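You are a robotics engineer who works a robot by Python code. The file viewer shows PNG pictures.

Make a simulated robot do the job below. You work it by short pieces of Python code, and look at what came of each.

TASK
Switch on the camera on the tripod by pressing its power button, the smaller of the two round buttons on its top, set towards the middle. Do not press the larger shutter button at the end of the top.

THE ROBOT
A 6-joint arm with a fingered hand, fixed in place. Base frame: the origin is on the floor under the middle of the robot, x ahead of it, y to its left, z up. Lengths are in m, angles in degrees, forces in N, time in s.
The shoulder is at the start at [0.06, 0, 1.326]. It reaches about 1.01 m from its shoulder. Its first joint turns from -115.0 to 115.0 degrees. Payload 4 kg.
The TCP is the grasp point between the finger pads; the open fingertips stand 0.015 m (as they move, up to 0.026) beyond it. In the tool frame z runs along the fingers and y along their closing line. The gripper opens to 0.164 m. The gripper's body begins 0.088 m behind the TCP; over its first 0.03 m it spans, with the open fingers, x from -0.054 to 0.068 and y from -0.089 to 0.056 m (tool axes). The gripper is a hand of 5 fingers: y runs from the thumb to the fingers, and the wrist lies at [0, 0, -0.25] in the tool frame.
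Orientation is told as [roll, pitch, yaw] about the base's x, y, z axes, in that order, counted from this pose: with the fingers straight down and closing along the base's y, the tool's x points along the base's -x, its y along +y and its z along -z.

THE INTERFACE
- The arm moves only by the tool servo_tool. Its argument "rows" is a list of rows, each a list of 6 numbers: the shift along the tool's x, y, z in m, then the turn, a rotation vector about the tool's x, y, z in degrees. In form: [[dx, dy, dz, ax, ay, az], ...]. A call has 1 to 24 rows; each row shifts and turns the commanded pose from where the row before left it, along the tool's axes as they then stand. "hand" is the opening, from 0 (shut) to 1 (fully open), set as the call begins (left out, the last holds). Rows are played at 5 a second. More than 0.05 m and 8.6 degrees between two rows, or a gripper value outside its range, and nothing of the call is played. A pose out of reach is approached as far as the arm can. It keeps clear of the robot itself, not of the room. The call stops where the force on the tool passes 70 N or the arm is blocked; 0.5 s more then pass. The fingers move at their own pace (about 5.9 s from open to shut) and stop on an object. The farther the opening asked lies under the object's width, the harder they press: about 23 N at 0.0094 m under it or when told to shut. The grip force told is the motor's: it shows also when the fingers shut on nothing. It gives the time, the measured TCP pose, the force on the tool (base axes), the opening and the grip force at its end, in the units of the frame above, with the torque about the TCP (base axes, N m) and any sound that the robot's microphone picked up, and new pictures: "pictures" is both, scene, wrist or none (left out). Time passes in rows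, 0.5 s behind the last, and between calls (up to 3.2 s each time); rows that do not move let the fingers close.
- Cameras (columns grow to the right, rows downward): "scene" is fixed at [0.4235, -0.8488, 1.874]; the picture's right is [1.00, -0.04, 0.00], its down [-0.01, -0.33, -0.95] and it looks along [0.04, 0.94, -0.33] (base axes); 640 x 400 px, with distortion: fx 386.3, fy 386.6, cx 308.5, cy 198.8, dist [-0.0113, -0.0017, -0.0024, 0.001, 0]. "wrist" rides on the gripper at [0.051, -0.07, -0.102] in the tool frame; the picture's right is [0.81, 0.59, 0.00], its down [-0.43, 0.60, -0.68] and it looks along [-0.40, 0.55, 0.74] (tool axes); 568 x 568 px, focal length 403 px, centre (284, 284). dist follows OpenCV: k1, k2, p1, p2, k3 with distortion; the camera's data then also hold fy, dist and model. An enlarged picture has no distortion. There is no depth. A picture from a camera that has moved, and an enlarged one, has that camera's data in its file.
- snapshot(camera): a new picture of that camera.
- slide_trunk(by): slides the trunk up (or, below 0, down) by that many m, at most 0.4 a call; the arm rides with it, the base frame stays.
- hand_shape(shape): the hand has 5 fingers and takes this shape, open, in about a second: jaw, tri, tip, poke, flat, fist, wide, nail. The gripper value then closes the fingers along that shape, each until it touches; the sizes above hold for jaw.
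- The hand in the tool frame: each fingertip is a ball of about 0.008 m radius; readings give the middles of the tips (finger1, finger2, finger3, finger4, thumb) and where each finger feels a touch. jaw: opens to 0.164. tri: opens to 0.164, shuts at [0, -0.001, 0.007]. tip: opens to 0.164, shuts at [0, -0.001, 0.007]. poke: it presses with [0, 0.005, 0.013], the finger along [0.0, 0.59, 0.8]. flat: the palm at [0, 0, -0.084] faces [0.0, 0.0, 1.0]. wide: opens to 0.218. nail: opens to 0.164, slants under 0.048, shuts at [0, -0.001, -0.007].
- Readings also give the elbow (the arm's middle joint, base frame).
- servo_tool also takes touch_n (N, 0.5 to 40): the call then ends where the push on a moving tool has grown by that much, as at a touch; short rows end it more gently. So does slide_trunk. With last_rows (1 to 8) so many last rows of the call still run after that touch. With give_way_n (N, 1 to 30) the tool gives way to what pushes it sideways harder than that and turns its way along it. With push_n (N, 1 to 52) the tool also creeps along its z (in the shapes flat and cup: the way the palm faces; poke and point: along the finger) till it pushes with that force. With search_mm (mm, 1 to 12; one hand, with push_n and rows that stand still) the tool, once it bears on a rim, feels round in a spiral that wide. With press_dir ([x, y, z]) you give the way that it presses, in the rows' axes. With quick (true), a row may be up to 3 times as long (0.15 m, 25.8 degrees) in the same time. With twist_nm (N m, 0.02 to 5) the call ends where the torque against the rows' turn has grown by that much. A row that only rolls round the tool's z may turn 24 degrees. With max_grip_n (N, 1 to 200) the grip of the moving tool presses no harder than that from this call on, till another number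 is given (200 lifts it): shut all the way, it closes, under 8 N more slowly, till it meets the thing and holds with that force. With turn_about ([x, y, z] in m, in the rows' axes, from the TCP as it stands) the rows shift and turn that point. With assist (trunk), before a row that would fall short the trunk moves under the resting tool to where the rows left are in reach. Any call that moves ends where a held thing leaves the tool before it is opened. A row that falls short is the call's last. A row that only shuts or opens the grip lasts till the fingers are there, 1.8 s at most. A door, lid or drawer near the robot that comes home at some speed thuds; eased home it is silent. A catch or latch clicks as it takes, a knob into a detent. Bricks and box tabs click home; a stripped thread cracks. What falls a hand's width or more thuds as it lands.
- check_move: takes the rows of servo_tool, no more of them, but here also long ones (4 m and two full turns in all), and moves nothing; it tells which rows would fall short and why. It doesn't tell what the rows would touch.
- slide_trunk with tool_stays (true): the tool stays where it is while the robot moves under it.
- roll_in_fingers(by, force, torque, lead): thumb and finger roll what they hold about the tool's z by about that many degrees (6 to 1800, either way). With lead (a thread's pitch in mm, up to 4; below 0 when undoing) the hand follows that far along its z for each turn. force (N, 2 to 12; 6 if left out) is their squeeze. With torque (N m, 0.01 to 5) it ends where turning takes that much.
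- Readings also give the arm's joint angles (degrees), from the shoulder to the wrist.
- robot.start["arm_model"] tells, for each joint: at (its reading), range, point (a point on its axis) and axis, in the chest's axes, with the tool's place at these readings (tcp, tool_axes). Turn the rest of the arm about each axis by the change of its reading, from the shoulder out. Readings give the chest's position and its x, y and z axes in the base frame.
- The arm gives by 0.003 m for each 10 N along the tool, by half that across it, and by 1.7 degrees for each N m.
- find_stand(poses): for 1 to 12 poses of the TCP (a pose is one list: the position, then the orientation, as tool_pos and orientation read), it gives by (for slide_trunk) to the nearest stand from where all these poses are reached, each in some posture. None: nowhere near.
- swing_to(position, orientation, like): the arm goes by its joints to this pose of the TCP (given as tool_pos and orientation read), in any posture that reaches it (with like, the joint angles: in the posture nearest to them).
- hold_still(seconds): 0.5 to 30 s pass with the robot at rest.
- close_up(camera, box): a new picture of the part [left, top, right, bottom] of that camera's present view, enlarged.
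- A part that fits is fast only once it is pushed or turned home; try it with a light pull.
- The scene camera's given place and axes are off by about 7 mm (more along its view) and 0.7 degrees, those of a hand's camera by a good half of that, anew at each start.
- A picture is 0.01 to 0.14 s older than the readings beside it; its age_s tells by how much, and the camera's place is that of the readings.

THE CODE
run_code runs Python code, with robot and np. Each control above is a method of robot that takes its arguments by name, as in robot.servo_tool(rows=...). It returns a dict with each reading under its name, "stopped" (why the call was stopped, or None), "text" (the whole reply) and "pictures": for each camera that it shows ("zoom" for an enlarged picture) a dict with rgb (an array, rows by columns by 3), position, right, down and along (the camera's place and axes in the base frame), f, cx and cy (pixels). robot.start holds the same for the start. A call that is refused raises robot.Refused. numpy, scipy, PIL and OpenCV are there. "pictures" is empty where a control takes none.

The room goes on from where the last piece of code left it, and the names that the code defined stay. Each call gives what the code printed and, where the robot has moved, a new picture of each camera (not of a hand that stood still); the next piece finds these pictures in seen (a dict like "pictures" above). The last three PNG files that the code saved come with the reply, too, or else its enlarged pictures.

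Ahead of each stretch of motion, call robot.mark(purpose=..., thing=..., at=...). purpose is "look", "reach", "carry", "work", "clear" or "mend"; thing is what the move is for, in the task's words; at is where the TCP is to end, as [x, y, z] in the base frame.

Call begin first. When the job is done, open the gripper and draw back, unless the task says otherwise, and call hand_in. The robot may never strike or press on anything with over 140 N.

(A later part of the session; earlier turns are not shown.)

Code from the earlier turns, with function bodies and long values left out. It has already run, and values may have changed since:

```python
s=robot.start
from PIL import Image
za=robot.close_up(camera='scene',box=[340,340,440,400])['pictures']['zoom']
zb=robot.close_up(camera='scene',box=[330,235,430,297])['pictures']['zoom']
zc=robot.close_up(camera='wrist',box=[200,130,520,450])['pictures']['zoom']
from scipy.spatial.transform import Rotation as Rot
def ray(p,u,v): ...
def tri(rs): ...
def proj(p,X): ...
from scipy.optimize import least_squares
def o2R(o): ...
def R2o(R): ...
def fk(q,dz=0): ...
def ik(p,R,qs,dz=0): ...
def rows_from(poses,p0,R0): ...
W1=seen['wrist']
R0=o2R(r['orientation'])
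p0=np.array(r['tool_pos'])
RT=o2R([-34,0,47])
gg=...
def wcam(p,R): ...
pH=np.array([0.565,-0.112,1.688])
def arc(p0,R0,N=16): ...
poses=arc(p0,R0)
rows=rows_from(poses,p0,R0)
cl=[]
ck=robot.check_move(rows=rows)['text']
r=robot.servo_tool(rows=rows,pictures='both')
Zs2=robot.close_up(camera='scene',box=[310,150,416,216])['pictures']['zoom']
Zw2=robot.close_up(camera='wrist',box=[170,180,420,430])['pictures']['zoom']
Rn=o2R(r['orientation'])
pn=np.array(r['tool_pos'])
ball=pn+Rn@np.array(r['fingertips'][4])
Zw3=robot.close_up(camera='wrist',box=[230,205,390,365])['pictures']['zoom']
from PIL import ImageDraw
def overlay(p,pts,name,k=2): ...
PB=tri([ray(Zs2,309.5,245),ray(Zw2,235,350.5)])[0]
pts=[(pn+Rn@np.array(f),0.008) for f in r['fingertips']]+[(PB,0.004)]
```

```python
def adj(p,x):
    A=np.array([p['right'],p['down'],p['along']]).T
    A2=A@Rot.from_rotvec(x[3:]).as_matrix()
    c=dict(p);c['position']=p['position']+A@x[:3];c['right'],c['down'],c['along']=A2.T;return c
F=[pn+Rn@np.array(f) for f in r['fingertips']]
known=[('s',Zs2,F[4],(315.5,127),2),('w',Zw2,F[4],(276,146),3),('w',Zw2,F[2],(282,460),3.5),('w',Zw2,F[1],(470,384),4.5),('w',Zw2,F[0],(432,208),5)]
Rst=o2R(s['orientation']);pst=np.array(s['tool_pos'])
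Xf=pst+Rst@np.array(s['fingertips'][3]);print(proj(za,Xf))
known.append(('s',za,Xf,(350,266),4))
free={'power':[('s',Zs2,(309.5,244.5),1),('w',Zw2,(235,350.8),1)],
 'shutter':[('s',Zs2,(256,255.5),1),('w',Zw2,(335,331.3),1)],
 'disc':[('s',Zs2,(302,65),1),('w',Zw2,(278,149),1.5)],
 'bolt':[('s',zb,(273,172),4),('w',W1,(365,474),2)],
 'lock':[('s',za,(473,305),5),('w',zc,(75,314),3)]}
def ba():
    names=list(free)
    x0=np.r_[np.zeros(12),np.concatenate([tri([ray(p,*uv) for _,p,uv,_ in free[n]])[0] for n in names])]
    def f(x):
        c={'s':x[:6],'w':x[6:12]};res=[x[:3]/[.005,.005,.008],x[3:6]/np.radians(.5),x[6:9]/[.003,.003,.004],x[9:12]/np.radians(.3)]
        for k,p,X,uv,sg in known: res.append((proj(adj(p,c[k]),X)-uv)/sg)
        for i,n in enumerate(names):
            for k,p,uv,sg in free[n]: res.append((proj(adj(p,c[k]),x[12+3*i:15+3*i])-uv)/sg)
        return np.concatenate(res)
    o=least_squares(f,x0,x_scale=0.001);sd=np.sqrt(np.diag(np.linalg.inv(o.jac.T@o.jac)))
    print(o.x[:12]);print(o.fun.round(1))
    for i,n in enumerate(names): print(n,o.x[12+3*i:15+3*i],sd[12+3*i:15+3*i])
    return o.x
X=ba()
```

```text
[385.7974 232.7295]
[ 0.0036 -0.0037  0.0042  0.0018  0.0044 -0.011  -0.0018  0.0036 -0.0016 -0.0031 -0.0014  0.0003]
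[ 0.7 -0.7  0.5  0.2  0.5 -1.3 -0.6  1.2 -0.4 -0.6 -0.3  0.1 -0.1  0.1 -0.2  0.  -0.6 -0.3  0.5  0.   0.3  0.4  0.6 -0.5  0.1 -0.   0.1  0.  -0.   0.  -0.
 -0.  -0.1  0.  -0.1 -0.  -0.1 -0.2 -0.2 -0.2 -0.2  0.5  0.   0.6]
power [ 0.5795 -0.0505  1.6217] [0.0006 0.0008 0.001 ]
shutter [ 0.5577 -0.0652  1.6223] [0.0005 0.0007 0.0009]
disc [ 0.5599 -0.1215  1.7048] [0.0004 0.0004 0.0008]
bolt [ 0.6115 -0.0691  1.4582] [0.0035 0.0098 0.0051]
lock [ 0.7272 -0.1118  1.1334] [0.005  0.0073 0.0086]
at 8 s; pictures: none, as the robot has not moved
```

```python
PB=X[12:15].copy();SB=X[15:18].copy()
goal=PB+[0,0,0.008+0.030]
dv=goal-ball;print(dv)
N=6;poses=[]
for i in range(1,N+1):
    u=i/N;t=0.4*u+0.6*(3*u*u-2*u**3)
    poses.append((pn+np.r_[dv[:2]*(1-max(1-t,0)**1.5),dv[2]*t**1.6],Rn))
robot.mark(purpose='reach',thing="camera's power button",at=[float(x) for x in pn+dv])
r3=robot.servo_tool(rows=rows_from(poses,pn,Rn),pictures='both');print(r3['text'])
Zs4=robot.close_up(camera='scene',box=[310,150,416,216])['pictures']['zoom']
Zw4=robot.close_up(camera='wrist',box=[220,150,400,330])['pictures']['zoom']
R3=o2R(r3['orientation']);p3=np.array(r3['tool_pos']);ball3=p3+R3@np.array(r3['fingertips'][4]);print(ball3,ball3-PB)
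pts=[(ball3,0.008),(PB,0.003),(SB,0.0045)]
overlay(adj(Zs4,X[:6]),pts,'a.png');overlay(adj(Zw4,X[6:12]),pts,'b.png')
```

```text
[ 0.0131  0.066  -0.0233]
clock: 9.2
tool_pos: [0.5767, -0.0453, 1.6674]
orientation: [-34.2, -0.1, 46.8]
force: [0.2, -0.1, 0.6]
moment: [0.01, 0.0, -0.01]
width: 0.0003
grasp_force: 0.1
shape: poke
fingertips: [[0.0253, -0.0078, -0.0318], [0.015, 0.0211, -0.0321], [-0.0156, 0.0215, -0.0312], [-0.026, -0.0093, -0.031], [-0.0003, -0.0003, 0.0074]]
joint angles: [-6.9, -3.5, 0.0, 86.9, -26.5, 74.6, -127.7]
elbow: [0.0747, 0.0009, 1.7924]
joints allow a turn about the tool's z of: [300.0, -40.0]
trunk travel left (down, up): [-0.964, 0.026]
chest position: [0.0002, 0.0011, 1.4333]
chest axes: [[1.0, 0.0, -0.0008], [0.0, 1.0, -0.001], [0.0008, 0.001, 1.0]]
[ 0.5801 -0.0481  1.6614] [0.0007 0.0024 0.0398]
at 9 s; pictures: scene, wrist, a.png, b.png
```

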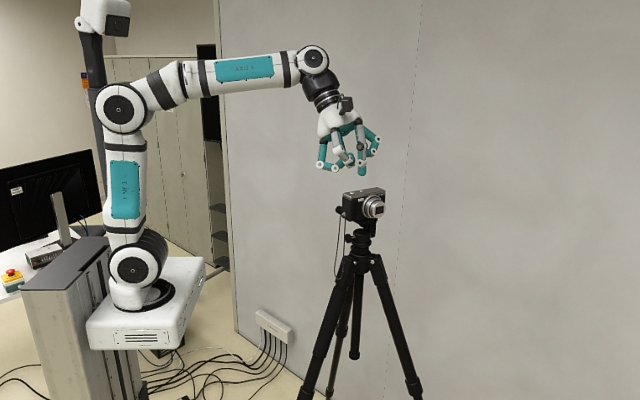

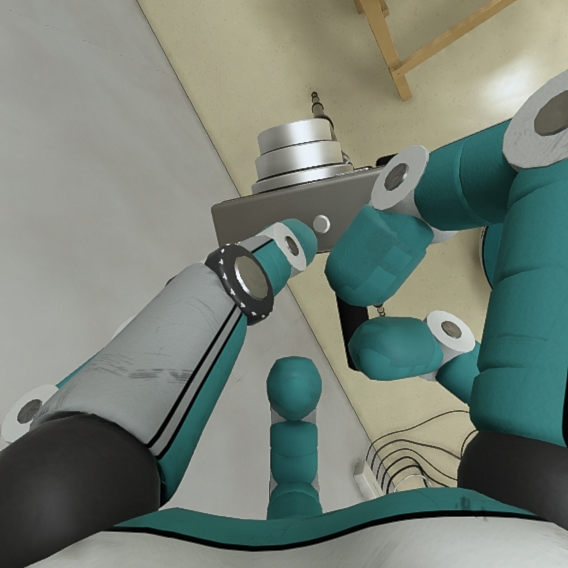

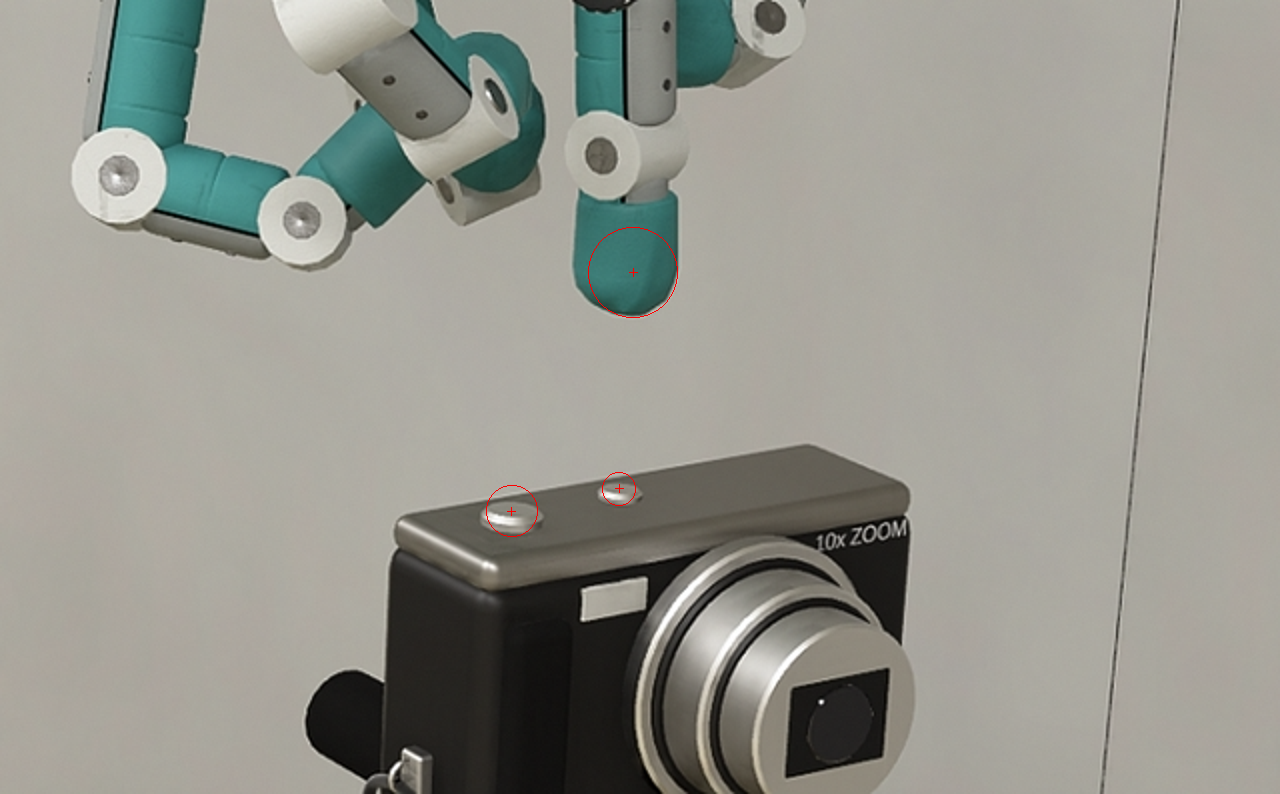

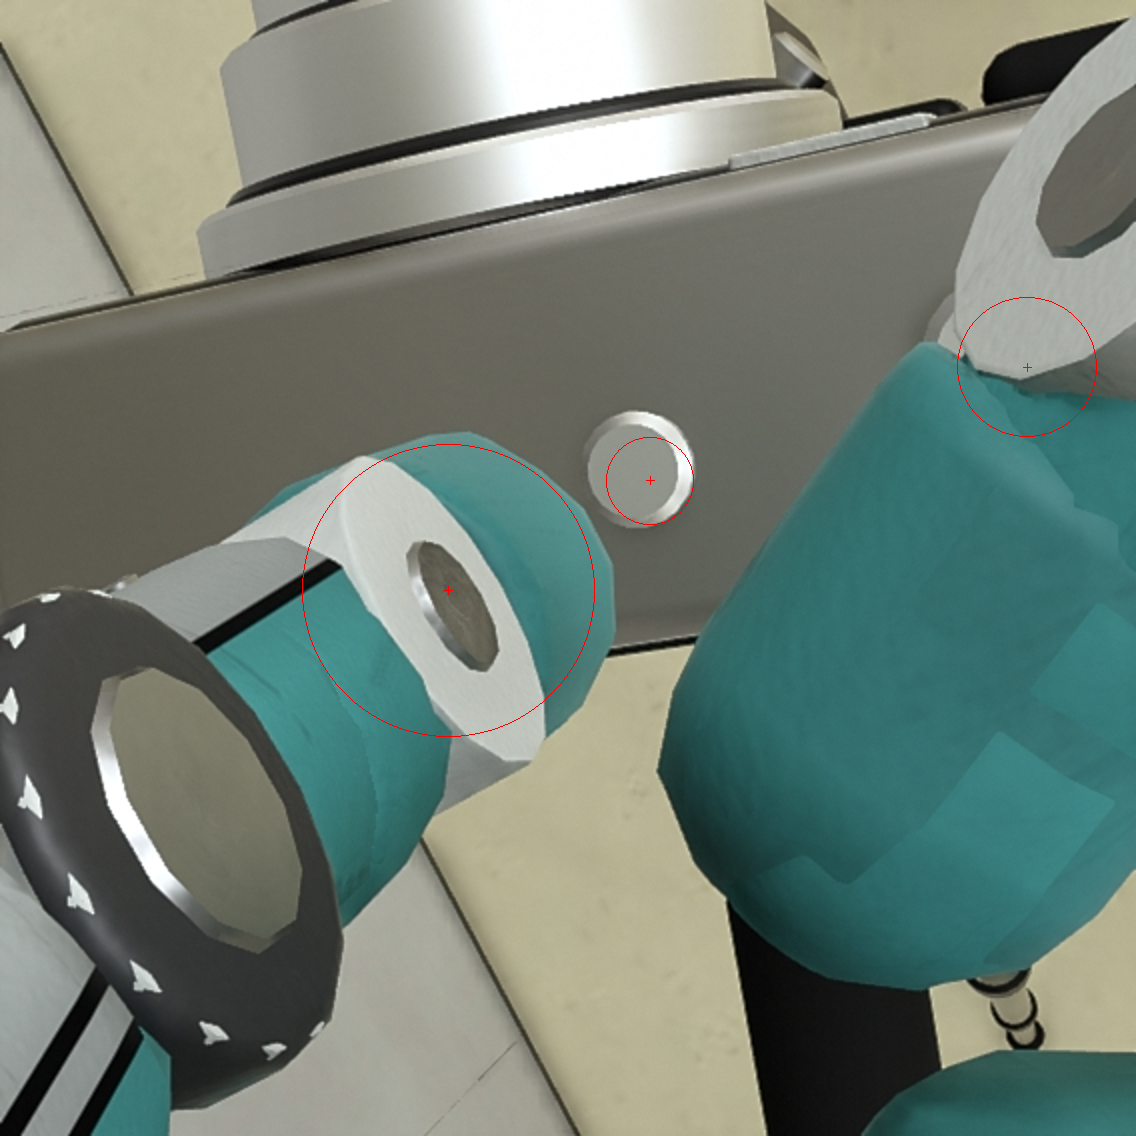

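```python
cs=adj(Zs4,X[:6]);cw=adj(Zw4,X[6:12])
Pb,e1=tri([ray(cs,309.5,244.5),ray(cw,317,237)]);Tb,e2=tri([ray(cs,313.5,134),ray(cw,225,296)])
print(Pb,e1,Tb,e2,Pb-Tb)
before=robot.close_up(camera='scene',box=[310,170,416,236])['pictures']['zoom']
d=Pb-Tb;gap=-d[2]-0.008
assert np.linalg.norm(d[:2])<0.005 and 0.026<gap<0.038
poses=[]
for t,a in zip([.15,.4,.65,.85,1.0],[.3,.7,1,1,1]):
    poses.append((p3+np.r_[d[:2]*a,-(gap-0.004)*t],R3))
for i in range(1,16):
    poses.append((p3+np.r_[d[:2],-(gap-0.004)-0.0008*i],R3))
robot.mark(purpose='work',thing="camera's power button",at=[float(x) for x in p3+np.r_[d[:2],-gap-0.0015]])
r4=robot.servo_tool(rows=rows_from(poses,p3,R3),touch_n=4,pictures='both');print(r4['text'])
R4=o2R(r4['orientation']);p4=np.array(r4['tool_pos']);print(p4+R4@np.array(r4['fingertips'][4])-Pb)
Zs5=robot.close_up(camera='scene',box=[310,170,416,236])['pictures']['zoom']
```

```text
[ 0.58   -0.0505  1.6218] [0.0006095125774320721, 0.0006095125774320012] [ 0.5794 -0.0483  1.6624] [0.00039192133507051874, 0.0003919213350708334] [ 0.0007 -0.0023 -0.0406]
clock: 13.1
tool_pos: [0.5773, -0.0479, 1.6334]
orientation: [-34.1, -0.2, 46.9]
force: [1.1, -0.6, 0.7]
moment: [-0.01, -0.02, 0.02]
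width: 0.0003
grasp_force: 0.0
shape: poke
fingertips: [[0.0253, -0.0078, -0.0318], [0.015, 0.0211, -0.0321], [-0.0156, 0.0215, -0.0312], [-0.026, -0.0093, -0.031], [-0.0003, -0.0003, 0.0074]]
touch: [-, -, -, -, [-0.0003, 0.0041, 0.0122]]
joint angles: [-6.3, -4.4, 0.0, 92.7, -26.9, 69.9, -126.0]
elbow: [0.0699, 0.0008, 1.7927]
joints allow a turn about the tool's z of: [290.0, -40.0]
trunk travel left (down, up): [-0.964, 0.026]
chest position: [0.0001, 0.0012, 1.4333]
chest axes: [[1.0, 0.0, -0.0007], [0.0, 1.0, -0.001], [0.0007, 0.001, 1.0]]
heard: click
stopped in row 16: the force on the tool changed by as much as was asked; the commanded pose now lies on the row's line, as far along as the tool got
[ 0.0007 -0.0001  0.0057]
at 13 s; pictures: scene, wrist, 023_zoom.png, 025_zoom.png
```

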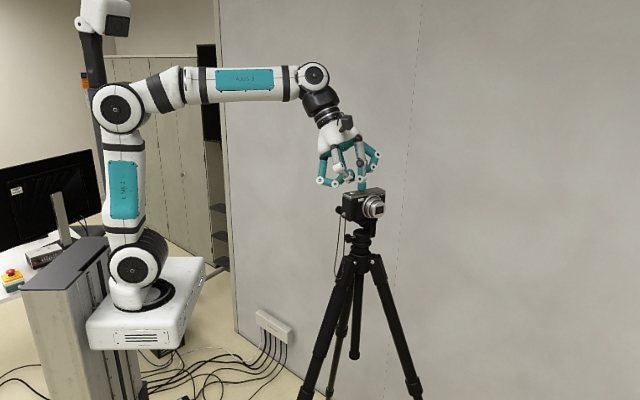

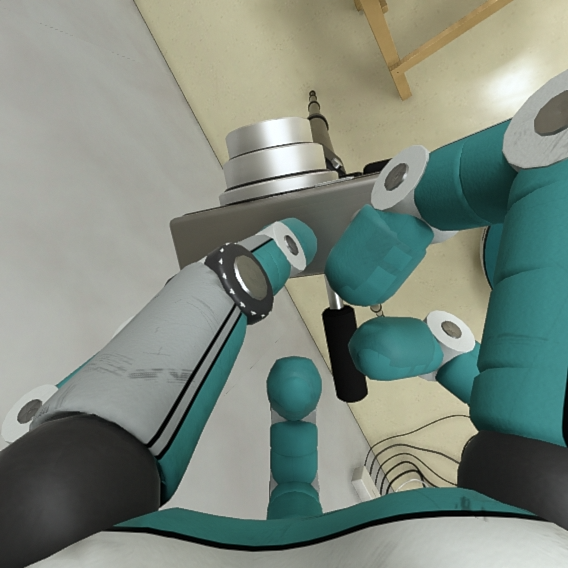

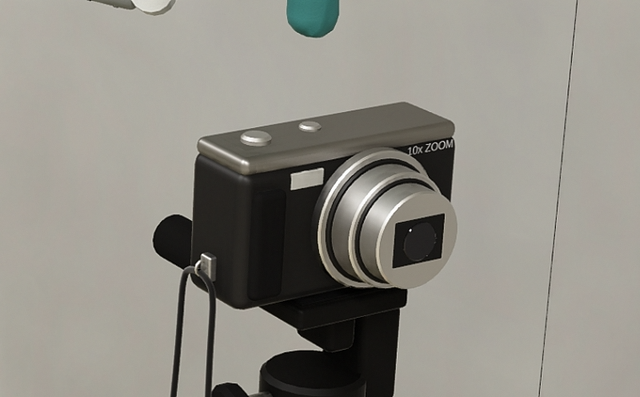

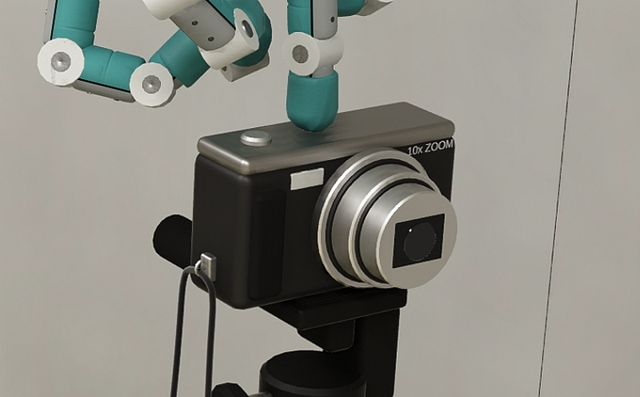

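```python
Zs6=robot.close_up(camera='scene',box=[330,175,400,235])['pictures']['zoom']
Zw6=robot.close_up(camera='wrist',box=[150,90,450,390])['pictures']['zoom']
a=np.array([np.cos(np.radians(27)),np.sin(np.radians(27)),0]);n=np.array([-a[1],a[0],0])
scr=[Pb+n*0.012+a*u+[0,0,w] for u in(-0.03,0.05) for w in(-0.012,-0.052)]
q4=np.array(r4['joint angles'])
for dv,o in [([-0.10,0.07,0.09],[-34,0,47]),([-0.12,0.08,0.09],[-40,0,47]),([-0.12,0.10,0.08],[-46,0,47]),([-0.10,0.11,0.08],[-46,0,47]),([-0.12,0.12,0.08],[-50,0,47])]:
    p=p4+dv;R=o2R(o);c=adj(wcam(p,R),X[6:12]);v=c['position']-np.mean(scr,0)
    print(dv,o,ik(p,R,q4,0.11)[0].round(),[proj(c,x).round() for x in scr],np.degrees(np.arcsin(v@n/np.linalg.norm(v))).round())
```

```text
[-0.1, 0.07, 0.09] [-34, 0, 47] [ -21.  -13.    0.   88.  -30.   89. -120.] [array([278.,  60.]), array([298.,  76.]), array([164.,  97.]), array([196., 108.])] 16.0
[-0.12, 0.08, 0.09] [-40, 0, 47] [ -27.  -18.    0.   94.  -37.   88. -114.] [array([269.,  59.]), array([293.,  80.]), array([164.,  96.]), array([198., 111.])] 21.0
[-0.12, 0.1, 0.08] [-46, 0, 47] [ -33.  -18.    0.   99.  -44.   87. -106.] [array([290.,  43.]), array([313.,  71.]), array([184.,  83.]), array([218., 104.])] 27.0
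[-0.1, 0.11, 0.08] [-46, 0, 47] [ -33.  -15.    0.   96.  -44.   86. -106.] [array([325.,  29.]), array([345.,  61.]), array([211.,  73.]), array([242.,  96.])] 28.0
[-0.12, 0.12, 0.08] [-50, 0, 47] [ -38.  -17.    0.  100.  -49.   88. -101.] [array([312.,  27.]), array([334.,  60.]), array([207.,  70.]), array([239.,  95.])] 32.0
at 13 s; pictures: 027_zoom.png, 028_zoom.png
```

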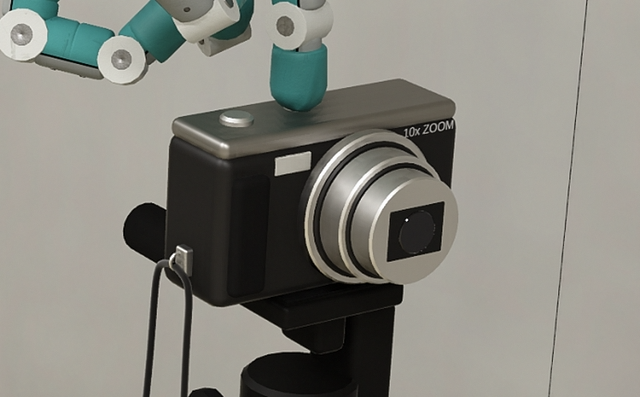

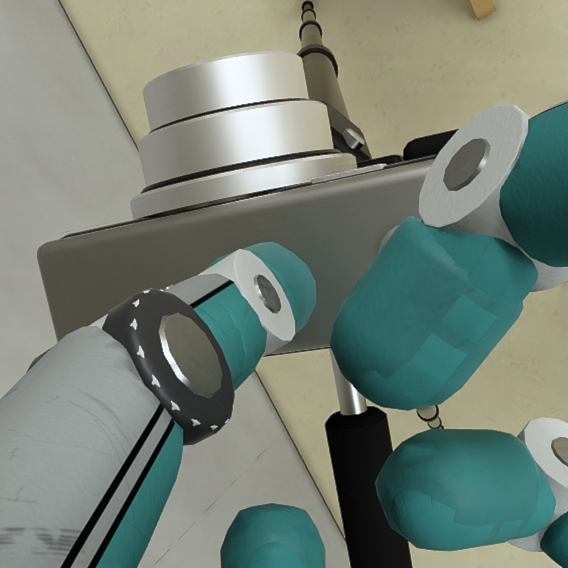

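```python
for dv,o in [([-0.10,0.07,0.07],[-42,0,55]),([-0.11,0.08,0.07],[-44,0,58]),([-0.11,0.09,0.07],[-46,0,62]),([-0.12,0.09,0.07],[-46,0,65]),([-0.12,0.10,0.07],[-48,0,65])]:
    p=p4+dv;R=o2R(o);c=adj(wcam(p,R),X[6:12]);v=c['position']-np.mean(scr,0)
    q=ik(p,R,q4,0.11)[0]
    print(dv,o,q.round(),[proj(c,x).round() for x in scr],np.degrees(np.arcsin(v@n/np.linalg.norm(v))).round(),fk(q,0.11)[2][3])
```

```text
[-0.1, 0.07, 0.07] [-42, 0, 55] [ -23.  -21.    0.  100.  -36.   77. -121.] [array([309.,  65.]), array([330.,  90.]), array([188.,  87.]), array([222., 106.])] 19.0 [-0.0197 -0.0343  1.7789]
[-0.11, 0.08, 0.07] [-44, 0, 58] [ -26.  -23.    0.  103.  -37.   76. -121.] [array([317.,  44.]), array([338.,  73.]), array([197.,  62.]), array([230.,  86.])] 22.0 [-0.0328 -0.0451  1.7743]
[-0.11, 0.09, 0.07] [-46, 0, 62] [ -27.  -25.    0.  105.  -38.   73. -122.] [array([346.,  28.]), array([364.,  62.]), array([223.,  40.]), array([254.,  69.])] 24.0 [-0.0405 -0.0521  1.7711]
[-0.12, 0.09, 0.07] [-46, 0, 65] [ -27.  -28.    0.  107.  -37.   72. -126.] [array([344.,  16.]), array([362.,  52.]), array([222.,  23.]), array([253.,  53.])] 24.0 [-0.0541 -0.0584  1.7657]
[-0.12, 0.1, 0.07] [-48, 0, 65] [ -30.  -28.    0.  108.  -40.   72. -122.] [array([360.,   8.]), array([377.,  46.]), array([237.,  17.]), array([268.,  50.])] 26.0 [-0.0514 -0.0646  1.7655]
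at 13 s; pictures: none, as the robot has not moved
```

```python
best=[]
for dx in(-0.04,-0.06,-0.08):
 for dy in(0.08,0.10,0.12):
  for dz in(0.06,0.07):
   for ro in(-40,-44,-48):
    for ya in(47,52,57):
     dv=[dx,dy,dz];o=[ro,0,ya];p=p4+dv;R=o2R(o);c=adj(wcam(p,R),X[6:12]);v=c['position']-np.mean(scr,0)
     uv=np.array([proj(c,x) for x in scr])
     if uv[:,1].min()<20: continue
     q=ik(p,R,q4,0.11)[0]
     if q[1]>-17 and q[5]<80: best.append((np.degrees(np.arcsin(v@n/np.linalg.norm(v))).round(1),dv,o,q.round(),uv.round().tolist()))
best.sort(key=lambda b:-b[0])
for b in best[:10]: print(b)
```

```text
(np.float64(27.4), [-0.04, 0.12, 0.07], [-48, 0, 52], array([ -29.,   -9.,    0.,   93.,  -45.,   78., -110.]), [[459.0, 23.0], [462.0, 63.0], [308.0, 63.0], [331.0, 92.0]])
(np.float64(27.1), [-0.08, 0.1, 0.06], [-48, 0, 52], array([ -30.,  -17.,    0.,  101.,  -45.,   78., -109.]), [[363.0, 37.0], [380.0, 72.0], [233.0, 73.0], [264.0, 100.0]])
(np.float64(26.4), [-0.04, 0.12, 0.07], [-48, 0, 57], array([ -28.,  -12.,    0.,   95.,  -43.,   74., -115.]), [[481.0, 27.0], [481.0, 66.0], [324.0, 55.0], [346.0, 85.0]])
(np.float64(26.3), [-0.08, 0.1, 0.07], [-48, 0, 52], array([ -30.,  -16.,    0.,  100.,  -45.,   79., -110.]), [[368.0, 47.0], [384.0, 80.0], [241.0, 81.0], [271.0, 105.0]])
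(np.float64(26.0), [-0.06, 0.1, 0.06], [-48, 0, 52], array([ -28.,  -14.,    0.,   99.,  -44.,   76., -110.]), [[399.0, 45.0], [411.0, 81.0], [259.0, 82.0], [288.0, 108.0]])
(np.float64(25.6), [-0.04, 0.1, 0.06], [-48, 0, 47], array([ -28.,   -9.,    0.,   94.,  -46.,   79., -107.]), [[418.0, 53.0], [428.0, 88.0], [273.0, 101.0], [301.0, 125.0]])
(np.float64(25.1), [-0.06, 0.1, 0.07], [-48, 0, 52], array([ -28.,  -14.,    0.,   97.,  -44.,   77., -111.]), [[402.0, 55.0], [414.0, 88.0], [267.0, 89.0], [294.0, 113.0]])
(np.float64(25.0), [-0.06, 0.1, 0.06], [-48, 0, 57], array([ -27.,  -16.,    0.,  101.,  -43.,   72., -115.]), [[418.0, 45.0], [428.0, 81.0], [273.0, 69.0], [301.0, 98.0]])
(np.float64(24.8), [-0.08, 0.1, 0.07], [-44, 0, 52], array([ -28.,  -15.,    0.,   97.,  -40.,   80., -113.]), [[359.0, 30.0], [375.0, 62.0], [229.0, 65.0], [260.0, 89.0]])
(np.float64(24.7), [-0.04, 0.1, 0.07], [-48, 0, 47], array([ -28.,   -8.,    0.,   92.,  -45.,   80., -108.]), [[421.0, 63.0], [429.0, 95.0], [281.0, 107.0], [307.0, 130.0]])
at 13 s; pictures: none, as the robot has not moved
```

```python
pE=p4+[-0.07,0.10,0.072];RE=o2R([-47.5,0,53])
rv=Rot.from_matrix(RE@R4.T).as_rotvec();c1=p4+[0,0,0.06];c2=p4+[-0.015,0.025,0.072];N=10;poses=[]
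for i in range(1,N+1):
    u=i/N;t=0.4*u+0.6*(3*u*u-2*u**3)
    poses.append(((1-t)**3*p4+3*(1-t)**2*t*c1+3*(1-t)*t*t*c2+t**3*pE,Rot.from_rotvec(rv*t**1.5).as_matrix()@R4))
rows=rows_from(poses,p4,R4)
for p,R in poses: print(p-p4,ik(p,R,q4,0.11)[0].round())
ck=robot.check_move(rows=rows)['text'];print(ck)
if ck.startswith('every row'):
    robot.mark(purpose='clear',thing="camera's power button",at=[float(x) for x in pE])
    r5=robot.servo_tool(rows=rows,hand=1.0,pictures='both');print(r5['text'])
    Zs7=robot.close_up(camera='scene',box=[310,170,416,236])['pictures']['zoom']
    Zw7=robot.close_up(camera='wrist',box=[210,0,430,170])['pictures']['zoom']
```

```text
[-0.0001  0.0002  0.0098] [  -7.   -4.    0.   91.  -27.   71. -126.]
[-0.001   0.0016  0.0228] [  -7.   -4.    0.   89.  -27.   72. -127.]
[-0.0032  0.0051  0.0365] [  -8.   -5.    0.   88.  -28.   73. -127.]
[-0.0075  0.0116  0.0488] [  -9.   -5.    0.   88.  -29.   74. -127.]
[-0.0144  0.0219  0.0585] [ -11.   -7.    0.   89.  -31.   74. -126.]
[-0.024   0.0359  0.0652] [ -14.   -9.    0.   90.  -33.   74. -124.]
[-0.0359  0.0528  0.0692] [ -18.  -11.    0.   93.  -36.   75. -121.]
[-0.0489  0.0709  0.0712] [ -22.  -13.    0.   95.  -39.   75. -117.]
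[-0.061   0.0877  0.0719] [ -26.  -14.    0.   97.  -42.   76. -114.]
[-0.07   0.1    0.072] [ -29.  -15.    0.   98.  -43.   77. -112.]
every row is in reach
fingertips at the last pose, as now bent (base frame): [[0.476, 0.041, 1.731], [0.467, 0.062, 1.709], [0.486, 0.087, 1.708], [0.509, 0.082, 1.731], [0.511, 0.048, 1.699]]
clock: 15.7
tool_pos: [0.5069, 0.051, 1.7041]
orientation: [-47.5, 0.2, 53.0]
force: [-0.1, 0.5, -0.1]
moment: [0.04, 0.02, -0.04]
width: 0.0003
grasp_force: 0.1
shape: poke
fingertips: [[0.0253, -0.0078, -0.0318], [0.015, 0.0211, -0.0321], [-0.0156, 0.0215, -0.0312], [-0.026, -0.0093, -0.031], [-0.0003, -0.0003, 0.0074]]
joint angles: [-28.2, -15.6, 0.0, 98.6, -43.4, 77.2, -112.6]
elbow: [0.0099, -0.0268, 1.7862]
joints allow a turn about the tool's z of: [280.0, -60.0]
trunk travel left (down, up): [-0.964, 0.026]
chest position: [-0.0004, 0.0012, 1.4333]
chest axes: [[1.0, 0.0, -0.0003], [0.0, 1.0, -0.001], [0.0003, 0.001, 1.0]]
at 16 s; pictures: scene, wrist, 031_zoom.png, 032_zoom.png
```

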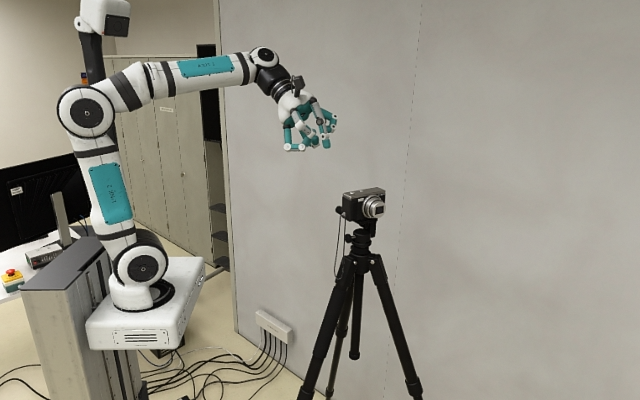

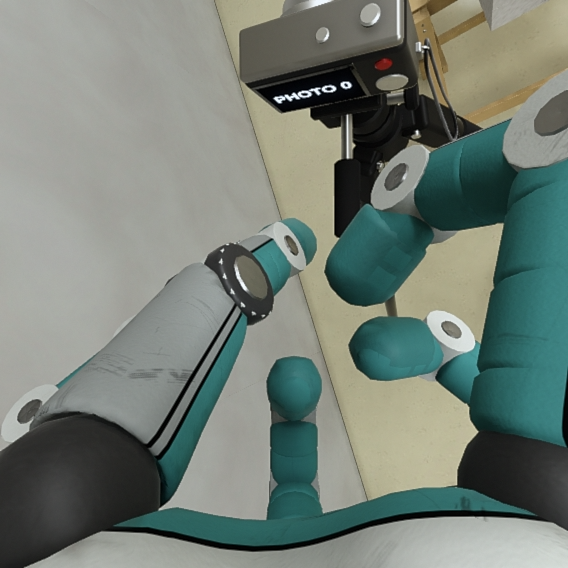

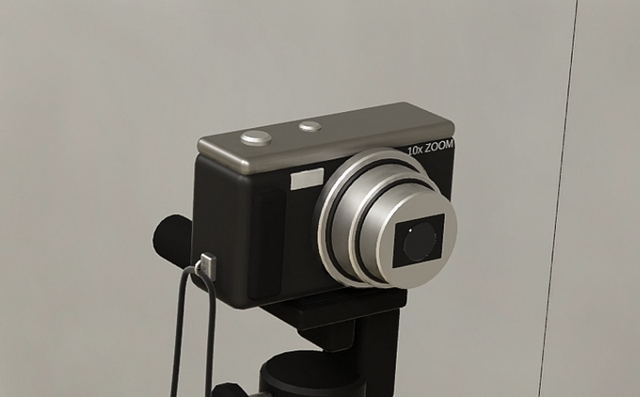

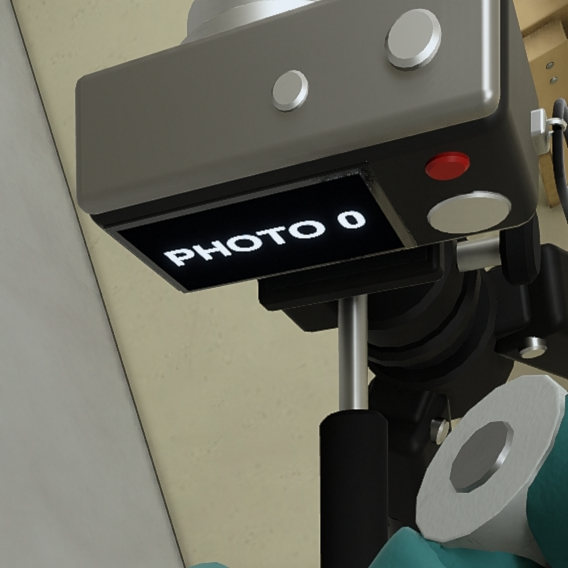

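```python
robot.mark(purpose='clear',thing="camera",at=[float(x) for x in r5['tool_pos']])
r6=robot.hand_shape(shape='jaw');print(r6['text'])
```

```text
clock: 16.6
tool_pos: [0.5068, 0.0513, 1.7046]
orientation: [-47.5, 0.2, 53.0]
force: [-0.4, 0.8, -0.6]
moment: [-0.02, 0.0, -0.01]
width: 0.1589
grasp_force: 0.1
shape: jaw
fingertips: [[0.0843, -0.0279, 0.0073], [0.0521, 0.0711, 0.0072], [-0.0521, 0.0716, 0.007], [-0.0839, -0.0264, 0.0068], [0.0003, -0.0872, 0.0081]]
joint angles: [-28.2, -15.6, 0.0, 98.4, -43.3, 77.3, -112.7]
elbow: [0.0084, -0.0273, 1.785]
trunk travel left (down, up): [-0.964, 0.026]
chest position: [-0.0004, 0.0012, 1.4333]
chest axes: [[1.0, 0.0, -0.0003], [0.0, 1.0, -0.0011], [0.0003, 0.0011, 1.0]]
at 17 s; pictures: scene, wrist
```

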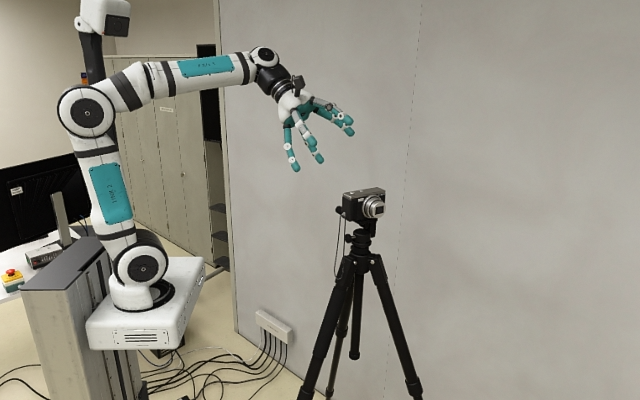

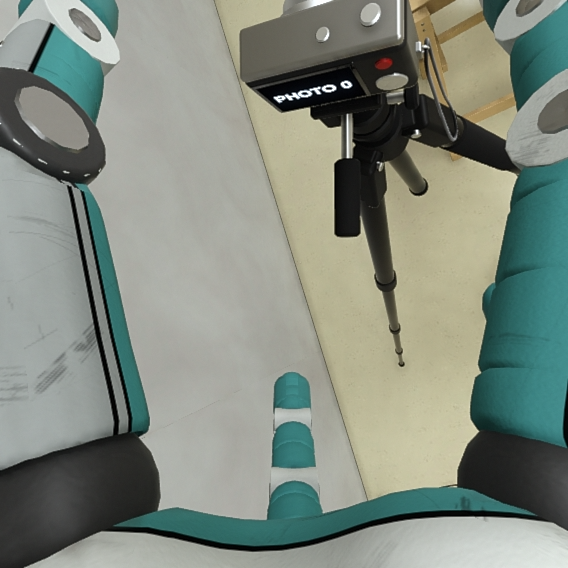

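Request:
hand_in()

```text
Handed in.
```

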